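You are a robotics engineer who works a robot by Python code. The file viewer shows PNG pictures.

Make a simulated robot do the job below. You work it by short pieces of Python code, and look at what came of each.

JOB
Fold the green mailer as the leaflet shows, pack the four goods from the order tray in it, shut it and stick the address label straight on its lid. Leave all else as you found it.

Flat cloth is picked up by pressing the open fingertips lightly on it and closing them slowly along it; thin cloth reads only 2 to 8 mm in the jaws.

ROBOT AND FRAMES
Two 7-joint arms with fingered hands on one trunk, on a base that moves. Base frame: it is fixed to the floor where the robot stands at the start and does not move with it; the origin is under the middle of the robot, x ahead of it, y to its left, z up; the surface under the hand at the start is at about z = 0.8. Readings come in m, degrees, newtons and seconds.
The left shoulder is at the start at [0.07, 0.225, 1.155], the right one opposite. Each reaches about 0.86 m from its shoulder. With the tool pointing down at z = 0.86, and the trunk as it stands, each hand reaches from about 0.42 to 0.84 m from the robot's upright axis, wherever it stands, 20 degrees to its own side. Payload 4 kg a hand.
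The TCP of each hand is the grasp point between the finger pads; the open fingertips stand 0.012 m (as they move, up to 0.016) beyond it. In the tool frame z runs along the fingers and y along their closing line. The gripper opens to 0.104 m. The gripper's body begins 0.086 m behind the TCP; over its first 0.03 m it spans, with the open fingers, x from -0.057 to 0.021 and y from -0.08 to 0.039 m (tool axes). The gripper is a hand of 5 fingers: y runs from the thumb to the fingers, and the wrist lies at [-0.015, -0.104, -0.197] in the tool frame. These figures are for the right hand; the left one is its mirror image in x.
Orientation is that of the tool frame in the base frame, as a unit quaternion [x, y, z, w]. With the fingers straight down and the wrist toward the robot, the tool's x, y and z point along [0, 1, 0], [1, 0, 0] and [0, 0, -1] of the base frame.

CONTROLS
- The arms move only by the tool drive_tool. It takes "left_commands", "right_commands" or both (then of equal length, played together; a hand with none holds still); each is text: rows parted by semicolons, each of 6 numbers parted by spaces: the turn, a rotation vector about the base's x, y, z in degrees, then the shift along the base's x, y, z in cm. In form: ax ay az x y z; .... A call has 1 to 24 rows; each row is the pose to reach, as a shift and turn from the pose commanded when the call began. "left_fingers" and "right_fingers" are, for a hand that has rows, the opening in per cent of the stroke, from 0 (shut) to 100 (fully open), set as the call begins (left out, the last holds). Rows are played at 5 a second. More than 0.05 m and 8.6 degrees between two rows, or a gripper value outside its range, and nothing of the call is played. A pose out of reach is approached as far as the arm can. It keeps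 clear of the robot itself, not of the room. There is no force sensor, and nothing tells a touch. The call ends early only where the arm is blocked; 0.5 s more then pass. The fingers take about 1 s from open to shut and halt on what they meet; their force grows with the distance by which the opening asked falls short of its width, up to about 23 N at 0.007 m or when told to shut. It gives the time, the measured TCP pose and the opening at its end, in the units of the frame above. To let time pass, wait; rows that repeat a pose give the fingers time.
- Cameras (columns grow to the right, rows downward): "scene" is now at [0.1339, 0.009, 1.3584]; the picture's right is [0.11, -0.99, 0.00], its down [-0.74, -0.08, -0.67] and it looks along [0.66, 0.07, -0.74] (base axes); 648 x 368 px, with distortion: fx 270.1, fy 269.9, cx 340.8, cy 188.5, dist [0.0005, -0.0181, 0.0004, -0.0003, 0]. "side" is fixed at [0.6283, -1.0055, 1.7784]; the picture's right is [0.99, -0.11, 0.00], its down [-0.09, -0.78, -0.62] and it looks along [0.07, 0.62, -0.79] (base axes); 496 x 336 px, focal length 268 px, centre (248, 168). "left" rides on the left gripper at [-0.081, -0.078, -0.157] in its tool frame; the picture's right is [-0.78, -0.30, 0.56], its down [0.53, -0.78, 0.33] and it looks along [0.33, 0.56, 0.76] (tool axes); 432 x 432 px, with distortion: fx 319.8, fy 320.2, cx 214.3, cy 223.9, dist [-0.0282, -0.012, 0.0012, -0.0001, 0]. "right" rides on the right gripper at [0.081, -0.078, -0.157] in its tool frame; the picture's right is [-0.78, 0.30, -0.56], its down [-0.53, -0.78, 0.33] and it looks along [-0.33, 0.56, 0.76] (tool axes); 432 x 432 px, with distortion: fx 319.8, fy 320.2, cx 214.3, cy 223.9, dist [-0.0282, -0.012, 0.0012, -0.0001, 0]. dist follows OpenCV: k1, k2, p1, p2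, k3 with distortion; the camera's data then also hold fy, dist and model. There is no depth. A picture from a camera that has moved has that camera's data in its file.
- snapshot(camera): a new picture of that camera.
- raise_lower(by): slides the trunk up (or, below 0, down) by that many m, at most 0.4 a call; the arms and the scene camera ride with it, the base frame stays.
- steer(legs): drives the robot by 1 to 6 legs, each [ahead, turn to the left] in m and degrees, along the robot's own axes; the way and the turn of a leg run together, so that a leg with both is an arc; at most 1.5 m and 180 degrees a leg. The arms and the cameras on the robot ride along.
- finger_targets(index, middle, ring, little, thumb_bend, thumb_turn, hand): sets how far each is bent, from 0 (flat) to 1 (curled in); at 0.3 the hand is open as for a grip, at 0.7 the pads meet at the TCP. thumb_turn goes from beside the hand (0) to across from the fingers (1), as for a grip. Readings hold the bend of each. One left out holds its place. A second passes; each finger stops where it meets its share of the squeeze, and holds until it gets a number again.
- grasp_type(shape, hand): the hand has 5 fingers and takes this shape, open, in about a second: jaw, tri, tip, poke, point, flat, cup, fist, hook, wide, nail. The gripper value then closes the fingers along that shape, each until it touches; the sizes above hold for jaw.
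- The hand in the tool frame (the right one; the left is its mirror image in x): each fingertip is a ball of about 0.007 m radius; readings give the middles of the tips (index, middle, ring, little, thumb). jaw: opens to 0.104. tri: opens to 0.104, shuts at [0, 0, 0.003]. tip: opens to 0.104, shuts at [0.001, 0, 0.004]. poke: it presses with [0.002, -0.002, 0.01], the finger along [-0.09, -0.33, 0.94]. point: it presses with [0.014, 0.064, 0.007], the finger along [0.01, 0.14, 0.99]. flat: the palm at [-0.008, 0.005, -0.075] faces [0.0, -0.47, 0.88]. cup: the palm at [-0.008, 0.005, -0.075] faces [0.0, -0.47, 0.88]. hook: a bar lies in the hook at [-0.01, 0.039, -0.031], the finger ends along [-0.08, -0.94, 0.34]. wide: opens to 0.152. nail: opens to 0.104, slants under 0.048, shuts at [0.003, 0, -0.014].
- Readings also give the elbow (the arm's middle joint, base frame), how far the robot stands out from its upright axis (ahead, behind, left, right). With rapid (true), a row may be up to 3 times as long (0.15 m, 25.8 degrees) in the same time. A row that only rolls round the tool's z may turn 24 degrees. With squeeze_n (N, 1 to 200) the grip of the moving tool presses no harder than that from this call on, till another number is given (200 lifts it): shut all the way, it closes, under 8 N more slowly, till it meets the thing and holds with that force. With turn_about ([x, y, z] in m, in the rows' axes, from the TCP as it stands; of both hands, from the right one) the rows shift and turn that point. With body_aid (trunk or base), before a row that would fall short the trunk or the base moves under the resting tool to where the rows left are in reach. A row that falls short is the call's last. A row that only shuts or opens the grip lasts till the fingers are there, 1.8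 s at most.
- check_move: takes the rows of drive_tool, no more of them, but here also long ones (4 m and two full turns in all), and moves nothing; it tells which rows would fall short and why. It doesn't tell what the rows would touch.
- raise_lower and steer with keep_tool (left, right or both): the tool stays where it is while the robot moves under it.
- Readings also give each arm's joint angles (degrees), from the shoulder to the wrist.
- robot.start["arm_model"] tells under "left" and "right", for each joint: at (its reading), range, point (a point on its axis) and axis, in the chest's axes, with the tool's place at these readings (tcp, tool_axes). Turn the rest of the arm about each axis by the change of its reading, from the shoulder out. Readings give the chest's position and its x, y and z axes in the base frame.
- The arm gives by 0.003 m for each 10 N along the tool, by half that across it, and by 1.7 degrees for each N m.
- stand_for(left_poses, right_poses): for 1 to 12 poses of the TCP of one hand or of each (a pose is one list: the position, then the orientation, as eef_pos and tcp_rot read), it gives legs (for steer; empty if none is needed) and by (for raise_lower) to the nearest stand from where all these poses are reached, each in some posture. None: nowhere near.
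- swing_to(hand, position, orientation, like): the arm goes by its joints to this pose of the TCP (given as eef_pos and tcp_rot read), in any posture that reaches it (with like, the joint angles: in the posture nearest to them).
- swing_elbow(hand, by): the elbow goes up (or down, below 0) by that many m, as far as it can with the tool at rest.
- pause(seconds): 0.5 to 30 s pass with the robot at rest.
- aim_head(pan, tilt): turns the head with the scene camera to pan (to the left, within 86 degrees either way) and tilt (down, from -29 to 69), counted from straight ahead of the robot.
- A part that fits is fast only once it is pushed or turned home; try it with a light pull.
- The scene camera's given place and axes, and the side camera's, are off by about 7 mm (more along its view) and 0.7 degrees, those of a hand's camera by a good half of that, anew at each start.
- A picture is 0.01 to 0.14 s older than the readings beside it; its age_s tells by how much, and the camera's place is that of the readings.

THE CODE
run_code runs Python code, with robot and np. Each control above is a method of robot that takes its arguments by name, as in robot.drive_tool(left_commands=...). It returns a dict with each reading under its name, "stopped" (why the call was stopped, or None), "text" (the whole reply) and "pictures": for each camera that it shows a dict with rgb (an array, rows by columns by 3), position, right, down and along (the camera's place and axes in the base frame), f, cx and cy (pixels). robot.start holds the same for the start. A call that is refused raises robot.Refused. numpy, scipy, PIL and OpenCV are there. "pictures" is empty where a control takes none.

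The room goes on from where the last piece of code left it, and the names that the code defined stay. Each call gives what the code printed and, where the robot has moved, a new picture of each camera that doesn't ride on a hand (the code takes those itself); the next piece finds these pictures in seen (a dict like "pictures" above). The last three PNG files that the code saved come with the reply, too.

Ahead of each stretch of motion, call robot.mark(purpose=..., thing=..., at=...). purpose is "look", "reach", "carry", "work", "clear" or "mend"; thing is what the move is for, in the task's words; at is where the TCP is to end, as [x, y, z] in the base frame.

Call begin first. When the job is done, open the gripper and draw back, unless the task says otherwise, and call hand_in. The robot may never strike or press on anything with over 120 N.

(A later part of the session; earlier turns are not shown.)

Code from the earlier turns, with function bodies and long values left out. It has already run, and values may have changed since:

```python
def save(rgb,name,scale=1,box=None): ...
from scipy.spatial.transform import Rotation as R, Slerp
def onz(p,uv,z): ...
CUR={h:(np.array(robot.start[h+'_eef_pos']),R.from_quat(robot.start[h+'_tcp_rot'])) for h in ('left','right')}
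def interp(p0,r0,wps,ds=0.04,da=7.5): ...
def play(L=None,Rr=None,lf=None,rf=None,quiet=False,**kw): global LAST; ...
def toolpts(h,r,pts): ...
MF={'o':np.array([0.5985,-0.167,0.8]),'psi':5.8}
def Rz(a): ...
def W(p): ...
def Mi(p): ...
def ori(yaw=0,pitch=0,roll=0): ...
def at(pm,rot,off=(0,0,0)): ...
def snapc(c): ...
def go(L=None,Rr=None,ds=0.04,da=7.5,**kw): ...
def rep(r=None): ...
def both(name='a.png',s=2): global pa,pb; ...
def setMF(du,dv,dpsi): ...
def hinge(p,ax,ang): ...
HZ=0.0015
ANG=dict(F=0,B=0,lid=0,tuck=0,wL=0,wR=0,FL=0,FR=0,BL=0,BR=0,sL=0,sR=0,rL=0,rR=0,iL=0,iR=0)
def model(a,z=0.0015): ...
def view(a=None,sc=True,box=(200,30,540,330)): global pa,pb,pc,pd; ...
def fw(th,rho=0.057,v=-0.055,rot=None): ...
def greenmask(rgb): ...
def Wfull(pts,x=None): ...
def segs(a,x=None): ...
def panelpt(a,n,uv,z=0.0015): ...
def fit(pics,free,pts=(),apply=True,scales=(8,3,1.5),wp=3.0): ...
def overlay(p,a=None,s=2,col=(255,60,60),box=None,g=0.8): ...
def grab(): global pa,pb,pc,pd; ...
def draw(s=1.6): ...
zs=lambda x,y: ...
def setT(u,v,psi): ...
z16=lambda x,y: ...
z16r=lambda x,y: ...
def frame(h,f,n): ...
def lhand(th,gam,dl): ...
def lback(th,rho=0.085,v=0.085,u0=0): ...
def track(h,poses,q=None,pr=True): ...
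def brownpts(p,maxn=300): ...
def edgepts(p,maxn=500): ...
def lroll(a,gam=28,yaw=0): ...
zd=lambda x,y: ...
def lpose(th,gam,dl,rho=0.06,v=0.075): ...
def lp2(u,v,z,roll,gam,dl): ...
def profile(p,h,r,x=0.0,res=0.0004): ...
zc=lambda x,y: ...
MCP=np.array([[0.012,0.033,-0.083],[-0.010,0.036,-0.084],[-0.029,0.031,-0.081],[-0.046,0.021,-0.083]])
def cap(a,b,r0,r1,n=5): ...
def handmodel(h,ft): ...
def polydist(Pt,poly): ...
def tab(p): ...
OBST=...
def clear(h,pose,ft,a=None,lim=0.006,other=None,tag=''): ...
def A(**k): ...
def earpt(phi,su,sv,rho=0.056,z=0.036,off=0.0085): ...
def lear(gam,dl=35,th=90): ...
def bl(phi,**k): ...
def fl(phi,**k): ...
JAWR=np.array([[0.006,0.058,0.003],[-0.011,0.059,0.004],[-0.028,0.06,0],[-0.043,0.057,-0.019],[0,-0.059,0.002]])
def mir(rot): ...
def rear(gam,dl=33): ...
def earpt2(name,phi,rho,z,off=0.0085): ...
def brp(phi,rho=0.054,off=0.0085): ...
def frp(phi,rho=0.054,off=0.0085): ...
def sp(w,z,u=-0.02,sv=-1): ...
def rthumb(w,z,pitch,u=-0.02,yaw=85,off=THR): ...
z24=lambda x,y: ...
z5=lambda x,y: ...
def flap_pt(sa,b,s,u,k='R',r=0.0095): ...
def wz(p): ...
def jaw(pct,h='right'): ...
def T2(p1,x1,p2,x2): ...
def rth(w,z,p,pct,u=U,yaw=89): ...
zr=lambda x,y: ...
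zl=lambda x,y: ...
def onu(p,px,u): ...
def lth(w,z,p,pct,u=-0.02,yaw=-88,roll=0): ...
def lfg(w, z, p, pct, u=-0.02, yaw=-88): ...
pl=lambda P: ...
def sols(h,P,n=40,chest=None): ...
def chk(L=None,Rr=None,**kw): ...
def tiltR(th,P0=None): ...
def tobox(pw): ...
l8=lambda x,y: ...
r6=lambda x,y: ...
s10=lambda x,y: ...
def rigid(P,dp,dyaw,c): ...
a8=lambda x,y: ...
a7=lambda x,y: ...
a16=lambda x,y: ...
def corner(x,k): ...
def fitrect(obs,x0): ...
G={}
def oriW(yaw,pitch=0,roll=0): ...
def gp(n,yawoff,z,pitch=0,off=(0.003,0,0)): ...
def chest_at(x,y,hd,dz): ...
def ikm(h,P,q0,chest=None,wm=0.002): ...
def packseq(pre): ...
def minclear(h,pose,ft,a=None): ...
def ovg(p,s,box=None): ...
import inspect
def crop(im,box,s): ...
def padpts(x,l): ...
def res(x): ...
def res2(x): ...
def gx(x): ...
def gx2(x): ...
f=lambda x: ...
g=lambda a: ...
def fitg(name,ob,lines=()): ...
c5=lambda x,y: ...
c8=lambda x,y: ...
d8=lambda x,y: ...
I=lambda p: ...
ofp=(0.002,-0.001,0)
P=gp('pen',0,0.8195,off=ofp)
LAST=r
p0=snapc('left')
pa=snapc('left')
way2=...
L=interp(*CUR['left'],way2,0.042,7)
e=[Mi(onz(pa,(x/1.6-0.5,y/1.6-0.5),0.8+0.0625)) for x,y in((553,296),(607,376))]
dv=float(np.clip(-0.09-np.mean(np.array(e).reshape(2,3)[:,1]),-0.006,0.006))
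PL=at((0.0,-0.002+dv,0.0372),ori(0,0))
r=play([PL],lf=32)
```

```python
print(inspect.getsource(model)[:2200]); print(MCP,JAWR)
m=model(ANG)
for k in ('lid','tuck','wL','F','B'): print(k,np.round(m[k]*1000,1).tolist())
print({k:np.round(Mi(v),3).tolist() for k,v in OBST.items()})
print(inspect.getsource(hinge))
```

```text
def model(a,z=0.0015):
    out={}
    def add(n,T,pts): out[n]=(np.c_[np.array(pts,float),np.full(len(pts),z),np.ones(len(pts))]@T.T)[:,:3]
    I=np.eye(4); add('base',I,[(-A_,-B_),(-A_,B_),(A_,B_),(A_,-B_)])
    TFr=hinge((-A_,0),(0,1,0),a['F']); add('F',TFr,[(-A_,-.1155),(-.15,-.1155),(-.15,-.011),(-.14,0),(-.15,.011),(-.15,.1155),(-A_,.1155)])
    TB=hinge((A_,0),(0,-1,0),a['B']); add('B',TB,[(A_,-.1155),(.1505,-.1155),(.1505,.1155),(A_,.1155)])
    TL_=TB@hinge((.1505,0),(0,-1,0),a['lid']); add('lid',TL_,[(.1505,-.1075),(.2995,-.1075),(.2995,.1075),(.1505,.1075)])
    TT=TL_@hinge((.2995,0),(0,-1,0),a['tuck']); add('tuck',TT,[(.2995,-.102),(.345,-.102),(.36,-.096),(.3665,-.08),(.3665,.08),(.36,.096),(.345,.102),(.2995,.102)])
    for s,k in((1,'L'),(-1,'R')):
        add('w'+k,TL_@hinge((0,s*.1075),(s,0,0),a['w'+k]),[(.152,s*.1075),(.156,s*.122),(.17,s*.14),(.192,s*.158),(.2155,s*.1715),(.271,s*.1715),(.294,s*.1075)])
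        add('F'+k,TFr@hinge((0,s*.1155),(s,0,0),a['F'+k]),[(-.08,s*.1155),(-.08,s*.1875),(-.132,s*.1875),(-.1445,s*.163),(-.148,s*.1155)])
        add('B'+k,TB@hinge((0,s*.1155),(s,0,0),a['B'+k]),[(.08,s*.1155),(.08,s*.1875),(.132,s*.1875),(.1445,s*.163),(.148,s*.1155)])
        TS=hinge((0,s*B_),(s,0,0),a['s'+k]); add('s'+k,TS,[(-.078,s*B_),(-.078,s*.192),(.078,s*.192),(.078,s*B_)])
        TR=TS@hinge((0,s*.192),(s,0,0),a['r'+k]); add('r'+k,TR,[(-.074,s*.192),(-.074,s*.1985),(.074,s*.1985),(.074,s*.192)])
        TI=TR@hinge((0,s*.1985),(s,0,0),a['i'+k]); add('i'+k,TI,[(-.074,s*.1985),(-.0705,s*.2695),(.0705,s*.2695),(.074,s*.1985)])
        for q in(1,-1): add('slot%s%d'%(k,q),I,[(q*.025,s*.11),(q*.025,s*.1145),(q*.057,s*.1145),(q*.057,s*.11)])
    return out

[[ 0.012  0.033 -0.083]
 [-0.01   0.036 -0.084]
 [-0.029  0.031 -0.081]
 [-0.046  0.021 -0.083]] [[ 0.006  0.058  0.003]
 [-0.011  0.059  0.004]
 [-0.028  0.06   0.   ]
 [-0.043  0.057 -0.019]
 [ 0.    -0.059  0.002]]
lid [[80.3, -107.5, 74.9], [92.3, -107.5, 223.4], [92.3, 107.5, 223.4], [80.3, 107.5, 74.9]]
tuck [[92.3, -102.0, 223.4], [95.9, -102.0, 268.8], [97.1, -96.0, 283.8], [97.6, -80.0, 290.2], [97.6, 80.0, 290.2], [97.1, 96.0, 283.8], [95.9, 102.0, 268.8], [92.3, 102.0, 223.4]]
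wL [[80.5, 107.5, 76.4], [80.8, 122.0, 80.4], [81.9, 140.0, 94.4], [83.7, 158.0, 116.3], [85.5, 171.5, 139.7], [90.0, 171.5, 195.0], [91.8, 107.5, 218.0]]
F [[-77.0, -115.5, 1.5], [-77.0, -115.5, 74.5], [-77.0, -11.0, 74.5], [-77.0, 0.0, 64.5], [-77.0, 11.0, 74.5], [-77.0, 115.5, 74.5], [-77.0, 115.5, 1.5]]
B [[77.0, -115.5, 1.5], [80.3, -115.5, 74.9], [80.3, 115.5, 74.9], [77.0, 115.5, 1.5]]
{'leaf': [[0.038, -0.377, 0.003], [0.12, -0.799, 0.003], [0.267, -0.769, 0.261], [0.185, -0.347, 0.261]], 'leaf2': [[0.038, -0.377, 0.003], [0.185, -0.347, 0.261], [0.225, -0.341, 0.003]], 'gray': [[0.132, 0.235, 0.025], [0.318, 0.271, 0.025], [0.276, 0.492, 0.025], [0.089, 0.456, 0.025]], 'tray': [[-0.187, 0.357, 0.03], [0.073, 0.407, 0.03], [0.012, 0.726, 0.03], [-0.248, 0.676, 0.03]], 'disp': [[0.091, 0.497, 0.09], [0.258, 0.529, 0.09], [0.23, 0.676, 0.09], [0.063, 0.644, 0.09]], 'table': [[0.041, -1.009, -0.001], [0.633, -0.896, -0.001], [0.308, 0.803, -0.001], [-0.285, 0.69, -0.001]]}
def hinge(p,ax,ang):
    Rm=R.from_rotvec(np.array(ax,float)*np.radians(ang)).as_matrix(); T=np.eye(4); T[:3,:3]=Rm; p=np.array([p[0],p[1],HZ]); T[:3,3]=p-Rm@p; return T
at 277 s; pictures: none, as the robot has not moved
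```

```python
print('HZ', HZ)
def lidgeo(a=None):
    m=model(a or ANG); Hh=m['lid'][0][[0,2]]; C=m['lid'][1][[0,2]]; return Hh,C
FT75=jaw(75)
def tuckpose(t,p,aa=0.016,v=-0.005,lift=0.0,C=None,lean=4.6):
    C=lidgeo()[1] if C is None else C
    ta=np.radians(t-lean); pr=np.radians(p)
    dr=np.array([-np.sin(ta),np.cos(ta)]); nr=np.array([np.cos(ta),np.sin(ta)])
    zt=np.array([np.sin(pr),-np.cos(pr)]); yt=np.array([np.cos(pr),np.sin(pr)])
    B=C+0.067*dr+0.0015*nr+aa*zt+(0.0078+lift)*yt
    g=(B-C)@nr
    if g<0.0085+lift: B=B+(0.0085+lift-g)*nr
    return at((B[0],v,B[1]),ori(0,p),(0,FT75[1][1],0.0035))
TS=[(0,66),(8,73),(16,80),(24,86),(34,86),(45,86),(56,86),(67,86),(78,85),(88,83),(97,81),(105,79)]
TP=[tuckpose(t,p) for t,p in TS]
for (t,p),P in zip(TS,TP):
    print(t,p,np.round(Mi(P[0]),4),'th',np.round(Mi(P[0]+P[1].apply(FT75[4])),4),end=' '); clear('right',P,FT75,A(tuck=t),lim=0.008)
pre=tuckpose(0,62,lift=0.012)
wayR=[at((-0.04,-0.2,0.2),ori(60,20)),at((-0.01,-0.05,0.27),ori(12,52)),(pre[0]+W((-0.025,0,0.006))-W((0,0,0)),pre[1]),pre]
LR=interp(*CUR['right'],wayR,0.045,8); print(len(LR))
q=track('right',LR+TP)
```

```text
HZ 0.0015
0 66 [ 0.095  -0.005   0.2501] th [ 0.0783 -0.005   0.207 ]  lid/thT 3; tuck/idx 1; tuck/mid 4; tuck/ring 3; tuck/lit 5; tuck/litT -0
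8 73 [ 0.0906 -0.005   0.2502] th [ 0.0792 -0.005   0.2053]  lid/thT 2; tuck/idx 1; tuck/mid 4; tuck/ring 3; tuck/lit 5; tuck/litT -0
16 80 [ 0.0862 -0.005   0.2496] th [ 0.0804 -0.005   0.2037]  lid/thT 1; tuck/idx 1; tuck/mid 4; tuck/ring 3; tuck/lit 5; tuck/litT -0
24 86 [ 0.0812 -0.005   0.2482] th [ 0.0802 -0.005   0.2019]  lid/thT 1; tuck/idx 1; tuck/mid 4; tuck/ring 3; tuck/lit 5; tuck/litT -0
34 86 [ 0.0705 -0.005   0.2436] th [ 0.0695 -0.005   0.1973]  tuck/idx 1; tuck/mid 5; tuck/ring 3; tuck/lit 6; tuck/litT 0
45 86 [ 0.0598 -0.005   0.2365] th [ 0.0588 -0.005   0.1902]  tuck/idx 2; tuck/mid 5; tuck/ring 3; tuck/lit 6; tuck/litT 0
56 86 [ 0.0506 -0.005   0.2274] th [ 0.0497 -0.005   0.1811]  tuck/idx 2; tuck/idxT 8; tuck/mid 5; tuck/ring 4; tuck/ringT 7; tuck/lit 6; tuck/litT 1
67 86 [ 0.0434 -0.005   0.2168] th [ 0.0424 -0.005   0.1705]  tuck/idx 2; tuck/idxT 6; tuck/mid 5; tuck/midT 7; tuck/ring 4; tuck/ringT 6; tuck/lit 7; tuck/litT 1
78 85 [ 0.0376 -0.005   0.2049] th [ 0.0358 -0.005   0.1586]  tuck/idx 1; tuck/idxT 3; tuck/mid 4; tuck/midT 4; tuck/ring 4; tuck/ringT 4; tuck/lit 7; tuck/litT 1
88 83 [ 0.0336 -0.005   0.1932] th [ 0.0302 -0.005   0.147 ]  tuck/idx 0; tuck/idxT -0; tuck/mid 3; tuck/midT 1; tuck/ring 3; tuck/ringT 2; tuck/lit 7; tuck/litT 1
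97 81 [ 0.0315 -0.005   0.185 ] th [ 0.0265 -0.005   0.1389]  tuck/idx 2; tuck/idxT -1; tuck/mid 5; tuck/midT -0; tuck/ring 5; tuck/ringT 2; tuck/litT 4
105 79 [ 0.0301 -0.005   0.1784] th [ 0.0235 -0.005   0.1326]  tuck/idx 4; tuck/idxT -1; tuck/mid 6; tuck/midT -0; tuck/ring 7; tuck/ringT 2; tuck/litT 7
16
[ 51  55 -47  84 109 -79 -70] e0.000 elbow [-0.34 -0.41  0.32] wrist [-0.036 -0.363  0.352]
[ 47  58 -45  90 112 -72 -65] e0.000 elbow [-0.37 -0.41  0.33] wrist [-0.06  -0.362  0.352]
[ 42  62 -43  96 114 -63 -60] e0.000 elbow [-0.39 -0.42  0.33] wrist [-0.085 -0.358  0.351]
[ 38  66 -41 102 115 -54 -55] e0.000 elbow [-0.41 -0.43  0.34] wrist [-0.11  -0.351  0.35 ]
[ 35  68 -41 109 112 -43 -49] e0.000 elbow [-0.42 -0.43  0.34] wrist [-0.13  -0.33   0.347]
[ 33  69 -42 115 105 -32 -40] e0.000 elbow [-0.43 -0.44  0.34] wrist [-0.149 -0.306  0.344]
[ 31  69 -42 120  88 -23 -22] e0.000 elbow [-0.43 -0.44  0.34] wrist [-0.166 -0.28   0.339]
[ 19  62 -30 125  62 -26  -1] e0.000 elbow [-0.44 -0.42  0.3 ] wrist [-0.182 -0.25   0.334]
[ 11  51 -21 130  43 -33   9] e0.000 elbow [-0.44 -0.38  0.24] wrist [-0.195 -0.219  0.328]
[  7  39 -18 133  28 -38  13] e0.000 elbow [-0.45 -0.33  0.19] wrist [-0.207 -0.184  0.322]
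[  4  27 -18 135  15 -42  15] e0.000 elbow [-0.45 -0.27  0.15] wrist [-0.216 -0.148  0.315]
[  2  16 -20 136   1 -42  15] e0.000 elbow [-0.45 -0.21  0.12] wrist [-0.222 -0.11   0.309]
[  2   7 -22 130  -9 -38  14] e0.000 elbow [-0.44 -0.16  0.12] wrist [-0.2   -0.081  0.295]
[  2  -2 -22 123 -18 -31  13] e0.000 elbow [-0.43 -0.11  0.12] wrist [-0.176 -0.051  0.281]
[  2 -12 -21 116 -27 -23  13] e0.000 elbow [-0.42 -0.05  0.12] wrist [-0.15  -0.02   0.267]
[  6 -13 -19 110 -27 -21  14] e0.000 elbow [-0.4  -0.05  0.13] wrist [-0.125 -0.02   0.261]
[  3 -15 -17 108 -29 -11  14] e0.000 elbow [-0.42 -0.04  0.13] wrist [-0.128 -0.02   0.235]
[  0 -17 -14 104 -30   2  13] e0.000 elbow [-0.43 -0.02  0.13] wrist [-0.129 -0.02   0.208]
[ -1 -20 -10 100 -29  15  10] e0.000 elbow [-0.43 -0.01  0.13] wrist [-0.126 -0.02   0.181]
[ -1 -21  -8  96 -28  26   8] e0.000 elbow [-0.43 -0.01  0.14] wrist [-0.123 -0.02   0.158]
[ -3 -20  -8  97 -28  26   8] e0.000 elbow [-0.44 -0.01  0.13] wrist [-0.134 -0.02   0.153]
[ -5 -20  -8  98 -28  28   8] e0.000 elbow [-0.45 -0.01  0.13] wrist [-0.144 -0.02   0.146]
[ -7 -20  -8  98 -28  29   8] e0.000 elbow [-0.46 -0.01  0.13] wrist [-0.153 -0.02   0.137]
[ -8 -20  -8  98 -27  31   8] e0.000 elbow [-0.47 -0.01  0.13] wrist [-0.161 -0.02   0.126]
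[ -9 -20  -8  97 -27  32   8] e0.000 elbow [-0.48 -0.01  0.13] wrist [-0.168 -0.02   0.118]
[-10 -19  -8  98 -27  31   8] e0.000 elbow [-0.48 -0.01  0.14] wrist [-0.175 -0.02   0.114]
[-11 -19  -8  98 -28  29   8] e0.000 elbow [-0.49 -0.01  0.14] wrist [-0.18  -0.02   0.113]
[-12 -19  -9  99 -28  27   8] e0.000 elbow [-0.49 -0.01  0.14] wrist [-0.183 -0.02   0.114]
at 277 s; pictures: none, as the robot has not moved
```

```python
def tuckpose(t,p,aa=0.018,v=0.0,lift=0.0,C=None,lean=4.6,roll=25):
    C=lidgeo()[1] if C is None else C
    ta=np.radians(t-lean); pr=np.radians(p)
    dr=np.array([-np.sin(ta),np.cos(ta)]); nr=np.array([np.cos(ta),np.sin(ta)])
    zt=np.array([np.sin(pr),-np.cos(pr)]); yt=np.array([np.cos(pr),np.sin(pr)])
    B=C+0.067*dr+0.0015*nr+aa*zt+(0.007+lift)*yt
    g=(B-C)@nr
    if g<0.0085+lift: B=B+(0.0085+lift-g)*nr
    return at((B[0],v,B[1]),ori(0,p,roll),(-0.011,FT75[1][1],0.004))
for ro in(25,-25): P=tuckpose(24,86,roll=ro); print(ro,Mi(P[0]+P[1].apply([-0.015,-0.104,-0.197])))
TS=[(0,69),(8,76),(16,83),(25,88),(35,88),(45,87),(56,87),(67,86),(78,85),(88,83),(97,81),(104,79)]
TP=[tuckpose(t,p) for t,p in TS]
for (t,p),P in zip(TS,TP):
    print(t,p,np.round(Mi(P[0]),4),'th',np.round(Mi(P[0]+P[1].apply(FT75[4])),4),end=' '); clear('right',P,FT75,A(tuck=t),lim=0.006)
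pre=tuckpose(0,65,lift=0.012)
sh=lambda P,d:(P[0]+W(d)-W((0,0,0)),P[1])
wayR=[at((-0.03,-0.21,0.2),ori(65,22)),sh(pre,(-0.055,-0.05,0.0)),sh(pre,(-0.02,-0.008,0.003)),pre]
LR=interp(*CUR['right'],wayR,0.045,8); print(len(LR))
q=track('right',LR+TP)
chk(None,LR+TP[::3]+TP[-1:])
```

```text
25 [-0.1006 -0.0886  0.1558]
-25 [-0.104   0.0813  0.1561]
0 69 [0.0942 0.0083 0.2502] th [0.0796 0.0092 0.2063]  lid/thT 2; tuck/idx -1; tuck/idxT 5; tuck/mid 5; tuck/ring 5; tuck/lit -2
8 76 [0.0898 0.0083 0.2502] th [0.0806 0.0092 0.2049]  lid/thT 1; tuck/idx -1; tuck/idxT 5; tuck/mid 5; tuck/ring 5; tuck/lit -2
16 83 [0.0854 0.0083 0.2495] th [0.0818 0.0092 0.2034]  lid/thT -1; tuck/idx -1; tuck/idxT 5; tuck/mid 5; tuck/ring 5; tuck/lit -2
25 88 [0.0787 0.0083 0.2475] th [0.0791 0.0092 0.2012]  lid/thT 2; tuck/idx -1; tuck/idxT 5; tuck/mid 5; tuck/ring 5; tuck/lit -1
35 88 [0.068  0.0083 0.2427] th [0.0684 0.0092 0.1964]  tuck/idx -1; tuck/idxT 5; tuck/mid 5; tuck/ring 5; tuck/lit -1
45 87 [0.0577 0.0083 0.236 ] th [0.0573 0.0092 0.1897]  tuck/idx -1; tuck/idxT 5; tuck/mid 5; tuck/ring 5; tuck/lit -1
56 87 [0.0485 0.0083 0.227 ] th [0.0481 0.0092 0.1807]  tuck/idx -1; tuck/idxT 4; tuck/mid 5; tuck/ring 5; tuck/lit -1; tuck/litT 5
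67 86 [0.0406 0.0083 0.2162] th [0.0394 0.0092 0.17  ]  tuck/idx -0; tuck/idxT 3; tuck/mid 5; tuck/ring 5; tuck/lit -0; tuck/litT 4
78 85 [0.0348 0.0083 0.2043] th [0.0328 0.0092 0.1581]  tuck/idx -0; tuck/idxT 1; tuck/mid 4; tuck/midT 3; tuck/ring 5; tuck/ringT 5; tuck/lit -0; tuck/litT 2
88 83 [0.0308 0.0083 0.1929] th [0.0272 0.0092 0.1467]  tuck/idx -0; tuck/idxT -1; tuck/mid 3; tuck/midT 0; tuck/ring 3; tuck/ringT 1; tuck/lit -1; tuck/litT -1
97 81 [0.0286 0.0083 0.1858] th [0.0234 0.0092 0.1398]  tuck/idx 3; tuck/idxT 1; tuck/mid 4; tuck/midT 0; tuck/ring 4; tuck/ringT 0; tuck/lit 2; tuck/litT 0
104 79 [0.0269 0.0083 0.1805] th [0.0201 0.0092 0.1347]  tuck/idx 6; tuck/idxT 2; tuck/mid 6; tuck/midT 0; tuck/ring 4; tuck/ringT -0; tuck/lit 4; tuck/litT 1
16
[ 51  54 -47  83 110 -81 -72] e0.000 elbow [-0.34 -0.4   0.32] wrist [-0.031 -0.368  0.351]
[ 48  56 -44  86 113 -75 -69] e0.000 elbow [-0.36 -0.41  0.32] wrist [-0.05  -0.371  0.349]
[ 44  59 -42  91 116 -68 -66] e0.000 elbow [-0.38 -0.42  0.32] wrist [-0.069 -0.373  0.347]
[ 39  62 -39  95 119 -61 -64] e0.000 elbow [-0.39 -0.42  0.32] wrist [-0.089 -0.371  0.344]
[ 35  62 -38  99 121 -52 -62] e0.000 elbow [-0.4  -0.42  0.32] wrist [-0.101 -0.357  0.335]
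[ 31  62 -36 103 121 -43 -61] e0.000 elbow [-0.41 -0.42  0.31] wrist [-0.114 -0.34   0.324]
[ 28  62 -35 107 121 -33 -59] e0.000 elbow [-0.42 -0.42  0.3 ] wrist [-0.125 -0.319  0.313]
[ 25  60 -35 110 119 -24 -57] e0.000 elbow [-0.42 -0.41  0.29] wrist [-0.135 -0.296  0.301]
[ 24  59 -38 113 116 -13 -55] e0.000 elbow [-0.42 -0.41  0.29] wrist [-0.144 -0.27   0.288]
[ 27  58 -45 115 116   0 -54] e0.000 elbow [-0.41 -0.41  0.28] wrist [-0.151 -0.241  0.275]
[ 28  55 -50 117 120  11 -59] e0.000 elbow [-0.4  -0.4   0.27] wrist [-0.156 -0.209  0.263]
[ 27  50 -52 117 120  20 -62] e0.000 elbow [-0.39 -0.38  0.25] wrist [-0.158 -0.175  0.251]
[ 25  43 -52 117 117  27 -64] e0.000 elbow [-0.38 -0.35  0.22] wrist [-0.159 -0.139  0.24 ]
[ 29  39 -54 114 120  28 -68] e0.000 elbow [-0.36 -0.34  0.22] wrist [-0.141 -0.118  0.241]
[ 32  35 -56 111 122  29 -71] e0.000 elbow [-0.34 -0.32  0.21] wrist [-0.124 -0.097  0.243]
[ 34  32 -56 106 121  27 -70] e0.000 elbow [-0.32 -0.31  0.21] wrist [-0.104 -0.089  0.24 ]
[ 31  31 -56 103 104  27 -57] e0.000 elbow [-0.33 -0.3   0.2 ] wrist [-0.104 -0.089  0.214]
[ 33  32 -62 100  87  34 -42] e0.000 elbow [-0.33 -0.3   0.21] wrist [-0.103 -0.089  0.19 ]
[ 35  31 -66  95  75  43 -33] e0.000 elbow [-0.32 -0.3   0.21] wrist [-0.098 -0.089  0.167]
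[ 36  31 -69  92  69  49 -29] e0.000 elbow [-0.32 -0.3   0.21] wrist [-0.097 -0.089  0.149]
[ 34  32 -69  93  69  49 -30] e0.000 elbow [-0.32 -0.3   0.21] wrist [-0.108 -0.089  0.144]
[ 33  32 -69  95  69  49 -31] e0.000 elbow [-0.33 -0.31  0.21] wrist [-0.12  -0.089  0.141]
[ 32  33 -70  95  68  51 -31] e0.000 elbow [-0.34 -0.31  0.2 ] wrist [-0.129 -0.089  0.132]
[ 30  33 -70  96  68  51 -31] e0.000 elbow [-0.34 -0.31  0.2 ] wrist [-0.139 -0.089  0.124]
[ 29  34 -71  96  68  52 -31] e0.000 elbow [-0.35 -0.31  0.2 ] wrist [-0.146 -0.089  0.115]
[ 28  34 -71  96  69  51 -32] e0.000 elbow [-0.35 -0.31  0.2 ] wrist [-0.153 -0.089  0.11 ]
[ 28  34 -71  97  71  50 -32] e0.000 elbow [-0.36 -0.31  0.2 ] wrist [-0.158 -0.089  0.11 ]
[ 27  35 -70  98  73  48 -33] e0.000 elbow [-0.36 -0.31  0.19] wrist [-0.162 -0.089  0.111]
right hand would fall short: row 20, 21 (row 20: the arm would meet the other arm; short by 0.017 m and 2.0 degrees; the last pose is in reach with the trunk moved by 0.05 m; with body_aid the robot looks for a place from which the rows are in reach)
at 277 s; pictures: scene, side
```

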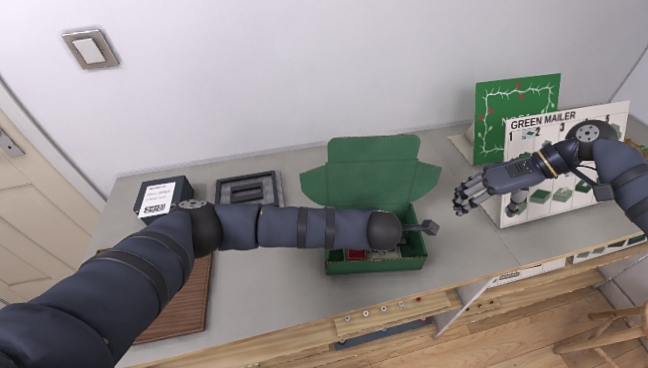

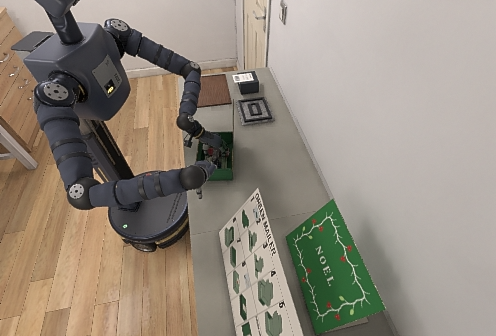

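```python
FLAT={'right':np.array([[0.018,0.098,-0.021],[-0.011,0.106,-0.019],[-0.035,0.098,-0.02],[-0.054,0.078,-0.03],[0.042,0.0,-0.06]])}
FLAT['left']=FLAT['right']*[-1,1,1]
FD=np.array([0,0.73,0.683]); FD/=np.linalg.norm(FD)
def padl(h,T,th,ga):
    s=1 if h=='left' else -1; th,ga=np.radians([th,ga])
    f=np.array([np.cos(ga)*np.cos(th),-s*np.cos(ga)*np.sin(th),-np.sin(ga)]); n=np.array([-np.sin(th),-s*np.cos(th),0])
    y=FD[1]*f-FD[2]*n; z=FD[2]*f+FD[1]*n; rot=Rz(MF['psi'])*R.from_matrix(np.c_[np.cross(y,z),y,z])
    return at((T[0],s*T[1],T[2]),rot,FLAT[h][1])
seq=[((0.12,0.2,0.16),20,30),((0.1,0.172,0.16),20,30),((0.06,0.15,0.16),20,30),((0.035,0.11,0.16),20,30),((-0.02,0.11,0.11),25,30)]
for ga in (30,45):
  for h,q0 in(('left',np.array(LAST['left_joint angles'])),('right',q)):
    P0=CUR['left'] if h=='left' else TP[-1]
    ps=[padl(h,T,th,ga) for T,th,_ in seq]
    qq=track(h,interp(*P0,[ps[0]]),q0,pr=False); print(h,ga); track(h,ps,qq)
print(np.round(Mi(ps[0][0]),3), (ps[0][1]*CUR['right'][1].inv()).magnitude()*57.3)
```

```text
left 30
[ 33  54 -56 126  13 -51 149] e0.000 elbow [-0.23  0.55  0.28] wrist [-0.111  0.269  0.294]
[ 33  49 -57 129   8 -57 150] e0.000 elbow [-0.23  0.53  0.26] wrist [-0.131  0.241  0.294]
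[ 30  45 -59 134   2 -65 151] e0.000 elbow [-0.23  0.52  0.24] wrist [-0.171  0.219  0.294]
[ 30  36 -63 134  -4 -72 151] e0.000 elbow [-0.22  0.48  0.21] wrist [-0.196  0.179  0.294]
[ 20  41 -69 136 -15 -64 154] e0.000 elbow [-0.27  0.51  0.2 ] wrist [-0.244  0.199  0.244]
right 30
[  98   59 -128  107  162    7   22] e0.000 elbow [-0.33 -0.42  0.46] wrist [-0.111 -0.27   0.294]
[ 100   57 -132  113  162   14   23] e0.000 elbow [-0.32 -0.42  0.46] wrist [-0.131 -0.242  0.294]
[ 102   59 -136  122  162   22   22] e0.000 elbow [-0.33 -0.42  0.47] wrist [-0.171 -0.22   0.294]
[ 103   53 -139  129  162   32   24] e0.000 elbow [-0.3  -0.41  0.47] wrist [-0.196 -0.18   0.294]
[  91   61 -139  130  144   30   26] e0.000 elbow [-0.34 -0.43  0.43] wrist [-0.244 -0.199  0.244]
left 45
[ 43  49 -52 122  38 -66 138] e0.000 elbow [-0.19  0.53  0.29] wrist [-0.07   0.255  0.352]
[ 43  45 -54 125  33 -71 141] e0.000 elbow [-0.19  0.51  0.27] wrist [-0.09   0.227  0.352]
[ 42  41 -57 131  28 -78 147] e0.000 elbow [-0.18  0.5   0.26] wrist [-0.13   0.205  0.352]
[ 43  33 -61 131  22 -85 150] e0.000 elbow [-0.17  0.45  0.24] wrist [-0.155  0.165  0.352]
[ 34  37 -67 136  12 -78 151] e0.000 elbow [-0.21  0.48  0.22] wrist [-0.205  0.181  0.302]
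right 45
[ 117   46 -145  104   93   -7  110] e0.000 elbow [-0.29 -0.38  0.54] wrist [-0.07  -0.255  0.352]
[ 109   52 -132  110   67  -18  131] e0.000 elbow [-0.3 -0.4  0.5] wrist [-0.09  -0.227  0.352]
[ 104   57 -125  120   53  -25  143] e0.000 elbow [-0.32 -0.42  0.48] wrist [-0.13  -0.205  0.352]
[  99   55 -119  126   42  -33  154] e0.000 elbow [-0.31 -0.41  0.46] wrist [-0.155 -0.165  0.352]
[  89   62 -121  131   29  -30  154] e0.000 elbow [-0.34 -0.43  0.43] wrist [-0.205 -0.181  0.302]
[ 0.055 -0.132  0.213] 140.94905587726538
at 277 s; pictures: none, as the robot has not moved
```

```python
FT75L=jaw(75,'left')
def tuckposeL(t,p,**k):
    k.setdefault('roll',-25); P=tuckpose(t,p,**k); return (P[0]+P[1].apply([-0.022,0,0]),P[1])
TP=[tuckposeL(t,p) for t,p in TS]
for (t,p),P in list(zip(TS,TP))[::3]:
    print(t,p,np.round(Mi(P[0]),4),'th',np.round(Mi(P[0]+P[1].apply(FT75L[4])),4),end=' '); clear('left',P,FT75L,A(tuck=t),lim=0.006)
pre=tuckposeL(0,65,lift=0.012)
wayL=[at((-0.004,-0.004,0.06),ori(0,0)),at((-0.012,0.0,0.11),ori(0,4)),at((-0.015,0.0,0.19),ori(0,26,-10)),sh(pre,(-0.06,0.006,-0.006)),sh(pre,(-0.025,0.0,0.003)),pre]
LL=interp(*CUR['left'],wayL,0.045,8); print(len(LL))
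for i,p in enumerate(LL): clear('left',p,FT75L,lim=0.008,tag=str(i))
q=track('left',LL+TP)
print('to wing'); ga=35
ps=[padl('left',T,th,ga) for T,th,_ in seq]
q=track('left',interp(*TP[-1],[ps[0]],0.06,16)+ps,q)
print('right')
ps=[padl('right',T,th,ga) for T,th,_ in seq]
qr=track('right',interp(*CUR['right'],[ps[0]],0.06,14)+ps)
```

```text
0 69 [ 0.0942 -0.0083  0.2502] th [ 0.0796 -0.0092  0.2063]  lid/thT 2; tuck/idx -1; tuck/idxT 5; tuck/mid 5; tuck/ring 5; tuck/lit -2
25 88 [ 0.0787 -0.0083  0.2475] th [ 0.0791 -0.0092  0.2012]  lid/thT 2; tuck/idx -1; tuck/idxT 5; tuck/mid 5; tuck/ring 5; tuck/lit -1
56 87 [ 0.0485 -0.0083  0.227 ] th [ 0.0481 -0.0092  0.1807]  tuck/idx -1; tuck/idxT 4; tuck/mid 5; tuck/ring 5; tuck/lit -1; tuck/litT 5
88 83 [ 0.0308 -0.0083  0.1929] th [ 0.0272 -0.0092  0.1467]  tuck/idx -0; tuck/idxT -1; tuck/mid 3; tuck/midT 0; tuck/ring 3; tuck/ringT 1; tuck/lit -1; tuck/litT -1
15
0 
1 
2 
3 
4 
5 
6 
7 
8 
9 
10 
11 
12 
13 tuck/midT 4; tuck/ringT 4; tuck/litT 7
14 lid/thT 4; tuck/thT 5
[ 60  11 -90  95  24 -90  94] e0.000 elbow [-0.11  0.32  0.28] wrist [-0.108  0.011  0.257]
[ 62  12 -89  99  23 -94  95] e0.000 elbow [-0.1   0.32  0.29] wrist [-0.119  0.013  0.278]
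[ 64  12 -88 103  23 -97  96] e0.000 elbow [-0.1   0.32  0.3 ] wrist [-0.13   0.015  0.299]
[ 64  13 -90 108  18 -99  98] e0.000 elbow [-0.1   0.33  0.3 ] wrist [-0.148  0.024  0.306]
[  65   14  -91  112   13 -100  101] e0.000 elbow [-0.09  0.34  0.31] wrist [-0.165  0.033  0.312]
[  66   15  -92  115    8 -102  103] e0.000 elbow [-0.09  0.34  0.31] wrist [-0.18   0.041  0.315]
[  67   15  -94  118    2 -103  105] e0.000 elbow [-0.09  0.34  0.32] wrist [-0.193  0.049  0.316]
[  68   17  -97  119   -5 -101  106] e0.000 elbow [-0.09  0.35  0.32] wrist [-0.196  0.058  0.305]
[  69   18 -101  119  -12  -99  108] e0.000 elbow [-0.09  0.36  0.32] wrist [-0.195  0.067  0.292]
[  70   19 -104  119  -20  -97  110] e0.000 elbow [-0.09  0.36  0.33] wrist [-0.192  0.075  0.278]
[  70   20 -107  118  -27  -96  112] e0.000 elbow [-0.09  0.37  0.33] wrist [-0.186  0.082  0.264]
[  71   21 -110  116  -35  -94  115] e0.000 elbow [-0.09  0.37  0.34] wrist [-0.176  0.089  0.249]
[  72   21 -112  113  -42  -93  118] e0.000 elbow [-0.09  0.38  0.34] wrist [-0.164  0.095  0.234]
[  74   21 -110  108  -39  -87  121] e0.000 elbow [-0.08  0.38  0.35] wrist [-0.129  0.089  0.243]
[  75   21 -110  104  -39  -84  123] e0.000 elbow [-0.08  0.38  0.35] wrist [-0.104  0.089  0.24 ]
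[  73   20 -112  101  -44  -86  125] e0.000 elbow [-0.08  0.37  0.34] wrist [-0.104  0.089  0.215]
[  72   19 -115   98  -52  -89  126] e0.000 elbow [-0.09  0.36  0.34] wrist [-0.103  0.089  0.191]
[  70   17 -117   93  -58  -92  127] e0.000 elbow [-0.09  0.35  0.33] wrist [-0.098  0.089  0.167]
[  69   16 -119   90  -63  -95  127] e0.000 elbow [-0.09  0.35  0.32] wrist [-0.097  0.089  0.149]
[  69   16 -119   91  -64  -96  126] e0.000 elbow [-0.09  0.35  0.32] wrist [-0.108  0.089  0.144]
[  68   15 -120   93  -64  -97  125] e0.000 elbow [-0.09  0.35  0.31] wrist [-0.12   0.089  0.141]
[  66   15 -120   92  -64  -98  125] e0.000 elbow [-0.1   0.34  0.31] wrist [-0.129  0.089  0.132]
[  65   15 -121   93  -65  -99  125] e0.000 elbow [-0.1   0.34  0.3 ] wrist [-0.139  0.089  0.124]
[  64   14 -121   92  -65 -100  125] e0.000 elbow [-0.1   0.34  0.29] wrist [-0.146  0.089  0.115]
[  63   14 -121   92  -64  -99  126] e0.000 elbow [-0.11  0.34  0.29] wrist [-0.153  0.089  0.11 ]
[  62   14 -121   93  -63  -99  126] e0.000 elbow [-0.11  0.34  0.28] wrist [-0.158  0.089  0.11 ]
[  62   14 -120   93  -61  -98  126] e0.000 elbow [-0.11  0.34  0.28] wrist [-0.162  0.089  0.111]
to wing
[  61   19 -115  101  -55  -97  133] e0.000 elbow [-0.11  0.37  0.28] wrist [-0.171  0.101  0.142]
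[  61   25 -110  109  -46  -94  140] e0.000 elbow [-0.12  0.4   0.29] wrist [-0.174  0.117  0.175]
[  60   31 -105  116  -37  -89  146] e0.000 elbow [-0.12  0.43  0.29] wrist [-0.171  0.138  0.21 ]
[  61   37 -100  122  -26  -82  153] e0.000 elbow [-0.13  0.47  0.31] wrist [-0.161  0.164  0.243]
[ 62  44 -95 125 -13 -74 159] e0.000 elbow [-0.14  0.5   0.32] wrist [-0.145  0.194  0.272]
[ 63  51 -91 127   1 -63 164] e0.000 elbow [-0.16  0.53  0.34] wrist [-0.124  0.228  0.297]
[ 66  58 -89 126  17 -50 166] e0.000 elbow [-0.18  0.56  0.37] wrist [-0.099  0.265  0.315]
[ 66  58 -89 126  17 -50 166] e0.000 elbow [-0.18  0.56  0.37] wrist [-0.099  0.265  0.315]
[ 65  53 -89 128  14 -56 169] e0.000 elbow [-0.17  0.54  0.35] wrist [-0.119  0.237  0.315]
[ 60  49 -87 134  10 -66 170] e0.000 elbow [-0.16  0.53  0.33] wrist [-0.159  0.215  0.315]
[ 56  40 -85 134   7 -75 170] e0.000 elbow [-0.15  0.48  0.3 ] wrist [-0.184  0.175  0.315]
[ 46  43 -90 137  -7 -71 170] e0.000 elbow [-0.18  0.5   0.27] wrist [-0.232  0.194  0.265]
right
[ 53  50 -49  77 110 -83 -65] e0.000 elbow [-0.32 -0.39  0.32] wrist [-0.011 -0.369  0.343]
[ 52  50 -48  76 112 -79 -54] e0.000 elbow [-0.32 -0.39  0.32] wrist [-0.013 -0.374  0.334]
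[ 50  51 -47  77 115 -73 -43] e0.000 elbow [-0.33 -0.39  0.31] wrist [-0.019 -0.375  0.325]
[ 48  52 -47  79 116 -67 -31] e0.000 elbow [-0.34 -0.4   0.31] wrist [-0.028 -0.373  0.317]
[ 46  54 -47  82 116 -59 -18] e0.000 elbow [-0.35 -0.4   0.31] wrist [-0.04  -0.366  0.31 ]
[ 45  56 -49  87 115 -51  -3] e0.000 elbow [-0.36 -0.41  0.31] wrist [-0.054 -0.354  0.305]
[ 45  58 -51  92 111 -42  15] e0.000 elbow [-0.37 -0.41  0.32] wrist [-0.067 -0.338  0.303]
[ 46  60 -55  97 102 -35  38] e0.000 elbow [-0.37 -0.42  0.33] wrist [-0.08  -0.317  0.304]
[ 46  60 -57 102  86 -32  67] e0.000 elbow [-0.37 -0.42  0.33] wrist [-0.091 -0.293  0.308]
[ 43  58 -53 107  67 -36  96] e0.000 elbow [-0.37 -0.41  0.31] wrist [-0.099 -0.265  0.315]
[ 43  58 -53 107  67 -36  96] e0.000 elbow [-0.37 -0.41  0.31] wrist [-0.099 -0.265  0.315]
[ 40  57 -52 113  58 -38 105] e0.000 elbow [-0.38 -0.41  0.31] wrist [-0.119 -0.237  0.315]
[ 34  59 -50 122  49 -40 114] e0.000 elbow [-0.4  -0.41  0.3 ] wrist [-0.159 -0.215  0.315]
[ 31  55 -49 129  39 -46 122] e0.000 elbow [-0.39 -0.4   0.28] wrist [-0.184 -0.175  0.315]
[ 20  64 -51 131  33 -33 120] e0.000 elbow [-0.45 -0.42  0.3 ] wrist [-0.232 -0.194  0.265]
at 277 s; pictures: none, as the robot has not moved
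```

```python
wayL=[at((-0.004,-0.004,0.06),ori(0,0)),at((-0.012,0.0,0.11),ori(0,4)),at((-0.015,0.0,0.19),ori(0,26,-10)),sh(pre,(-0.06,0.006,-0.002)),sh(pre,(-0.025,0.0,0.008)),pre]
LL=interp(*CUR['left'],wayL,0.045,8)
WR=padl('right',(0.085,0.285,0.17),20,35)
LR=interp(*CUR['right'],[WR+(len(LL),)],0.045,8.4); print(len(LL),len(LR))
for i in range(len(LR)):
    j=min(i,len(LL)-1); clear('right',LR[i],jaw(100),lim=0.015,other=(LL[j],FT75L),tag='R%d'%i)
for i,p in enumerate(TP): clear('right',LR[-1],jaw(100),lim=0.015,other=(p,FT75L),tag='T%d'%i)
n=len(LR); L2=(LL+[LL[-1]]*n)[:n]
ex=TP[::3]+TP[-1:]
chk(L2+ex,LR+[LR[-1]]*len(ex))
psL=[padl('left',T,th,35) for T,th,_ in seq]; psR=[padl('right',T,th,35) for T,th,_ in seq]
chk([LL[3],LL[8],pre,TP[3],TP[-1],padl('left',(0.085,0.285,0.17),20,35)]+psL,[LR[3],LR[8],WR,WR,WR,WR]+psR)
```

```text
15 17
R0 
R1 
R2 
R3 
R4 
R5 
R6 
R7 
R8 
R9 
R10 
R11 
R12 
R13 
R14 
R15 
R16 
T0 
T1 
T2 
T3 
T4 
T5 
T6 
T7 
T8 
T9 
T10 
T11 
every row is in reach
every row is in reach
at 277 s; pictures: scene, side
```

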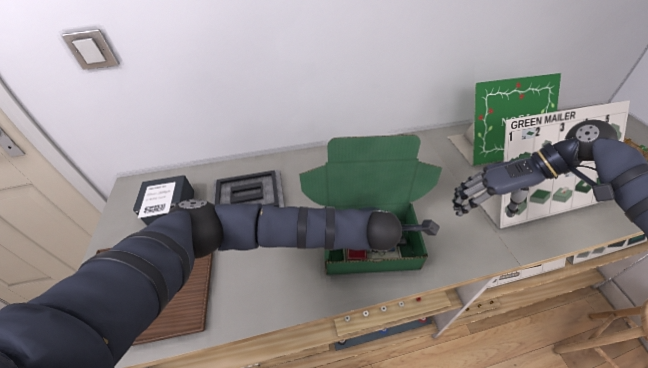

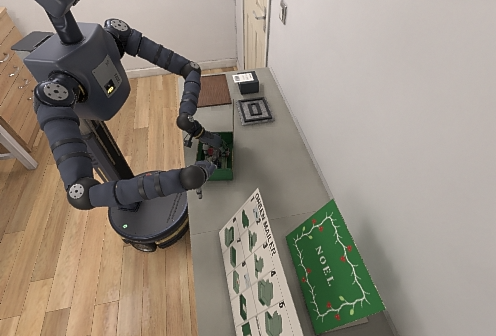

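```python
robot.mark(purpose='reach',thing='tuck flap of the lid',at=TP[0][0].tolist())
LL2=LL[:-1]+[sh(pre,(-0.012,0,0.003)),pre]
r=play(LL2,LR,lf=51,squeeze_n=200); rep(r)
SBOX=(230,60,570,330)
grab(); draw()
```

```text
t 281.7 stopped None
  left [ 0.6562 -0.1816  1.0608] err mm [-0.8  0.4 -0.7] deg [-0.1  0.1 -0.2] w 0.0776 q [74.3, 21.8, -109.6, 104.5, -38.9, -83.6, 123.2]
  right [ 0.554  -0.386   1.0152] err mm [ 0.6 -1.1 -0.8] deg [ 0.1 -0.1 -0.1] w 0.1013 q [46.4, 73.1, -59.8, 105.3, 95.2, -27.8, 73.1]
left tips M [[116.9, -14.7, 302.5], [121.9, 0.5, 297.6], [78.9, -8.8, 218.5]] tool [[-5.5, 46.8, 4.3], [11.1, 44.5, 3.8], [0.4, -45.4, 2.9]] [0.4, 0.41, 0.41, 0.4, 0.4, 0.99]
right tips M [[62.1, -242.2, 194.5], [54.8, -245.9, 179.1], [-33.3, -193.1, 238.7]] tool [[5.6, 57.5, 3.1], [-11.7, 59.8, 3.8], [-0.1, -58.4, 2.4]] [0.31, 0.3, 0.3, 0.3, 0.3, 0.97]
at 282 s; pictures: scene, side, a.png, b.png
```

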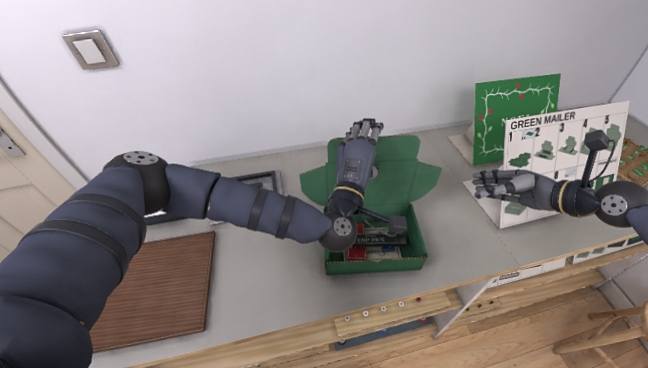

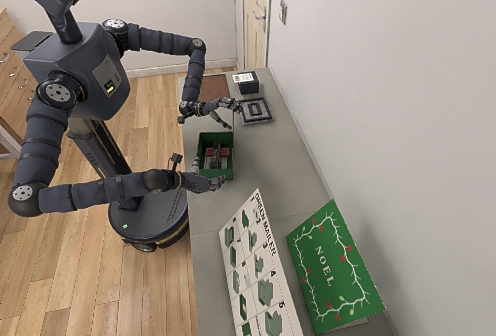

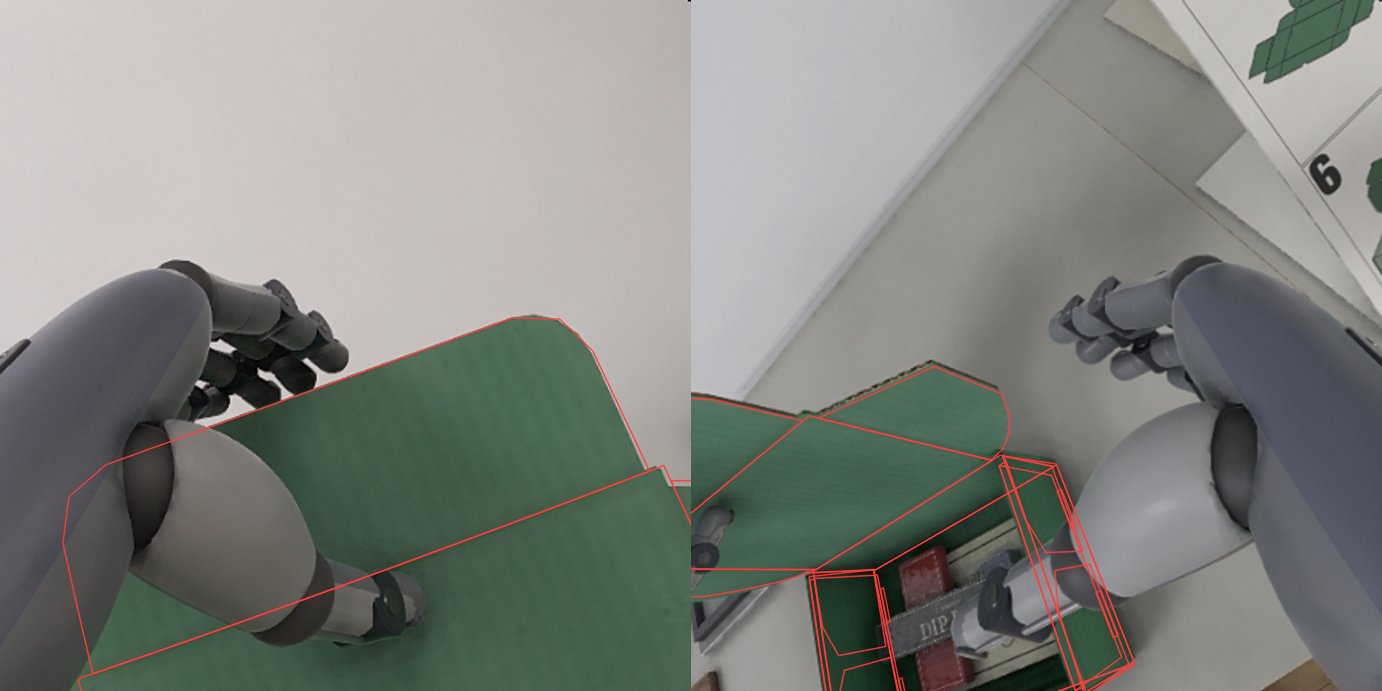

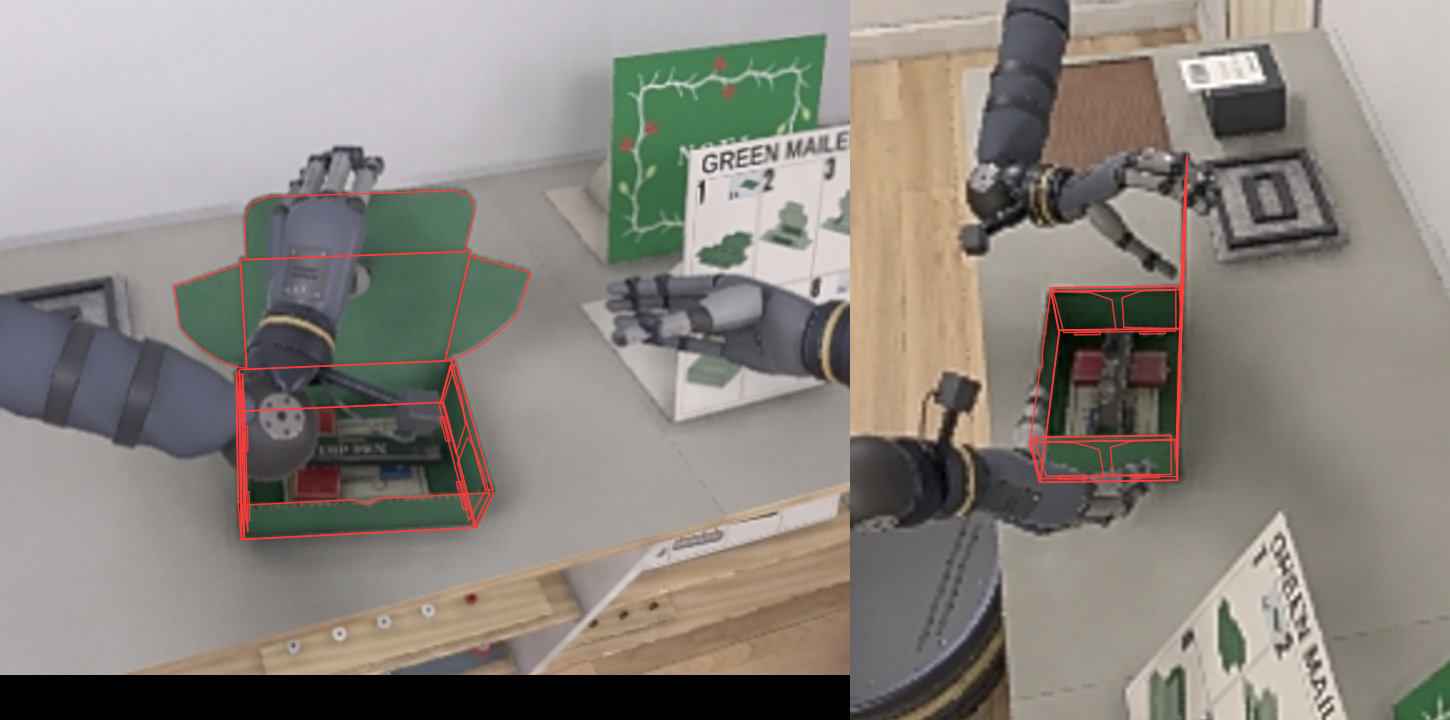

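```python
robot.mark(purpose='work',thing='tuck flap of the lid',at=TP[-1][0].tolist())
r=play(TP[:6]); rep(r)
grab(); ANG['tuck']=45; draw()
```

```text
t 283.4 stopped None
  left [ 0.6166 -0.1787  1.0437] err mm [-1.7 -0.2  7.7] deg [ 0.3 -0.8 -0.1] w 0.0806 q [67.2, 16.2, -118.2, 93.3, -64.9, -96.1, 124.0]
  right [ 0.5521 -0.3855  1.0162] err mm [-1.3 -0.6  0.2] deg [ 0.  -0.1 -0.1] w 0.1013 q [46.4, 73.1, -59.8, 105.3, 95.2, -27.7, 73.1]
left tips M [[57.7, -15.5, 294.3], [66.3, -0.4, 292.5], [57.7, -9.9, 196.5]] tool [[-6.0, 50.7, 2.5], [11.3, 49.1, 4.0], [0.1, -47.1, 3.9]] [0.37, 0.38, 0.39, 0.36, 0.39, 0.99]
right tips M [[60.2, -241.9, 195.6], [52.9, -245.7, 180.1], [-35.3, -192.7, 239.6]] tool [[5.6, 57.5, 3.1], [-11.7, 59.8, 3.8], [-0.1, -58.4, 2.4]] [0.31, 0.3, 0.3, 0.3, 0.3, 0.97]
at 283 s; pictures: scene, side, a.png, b.png
```

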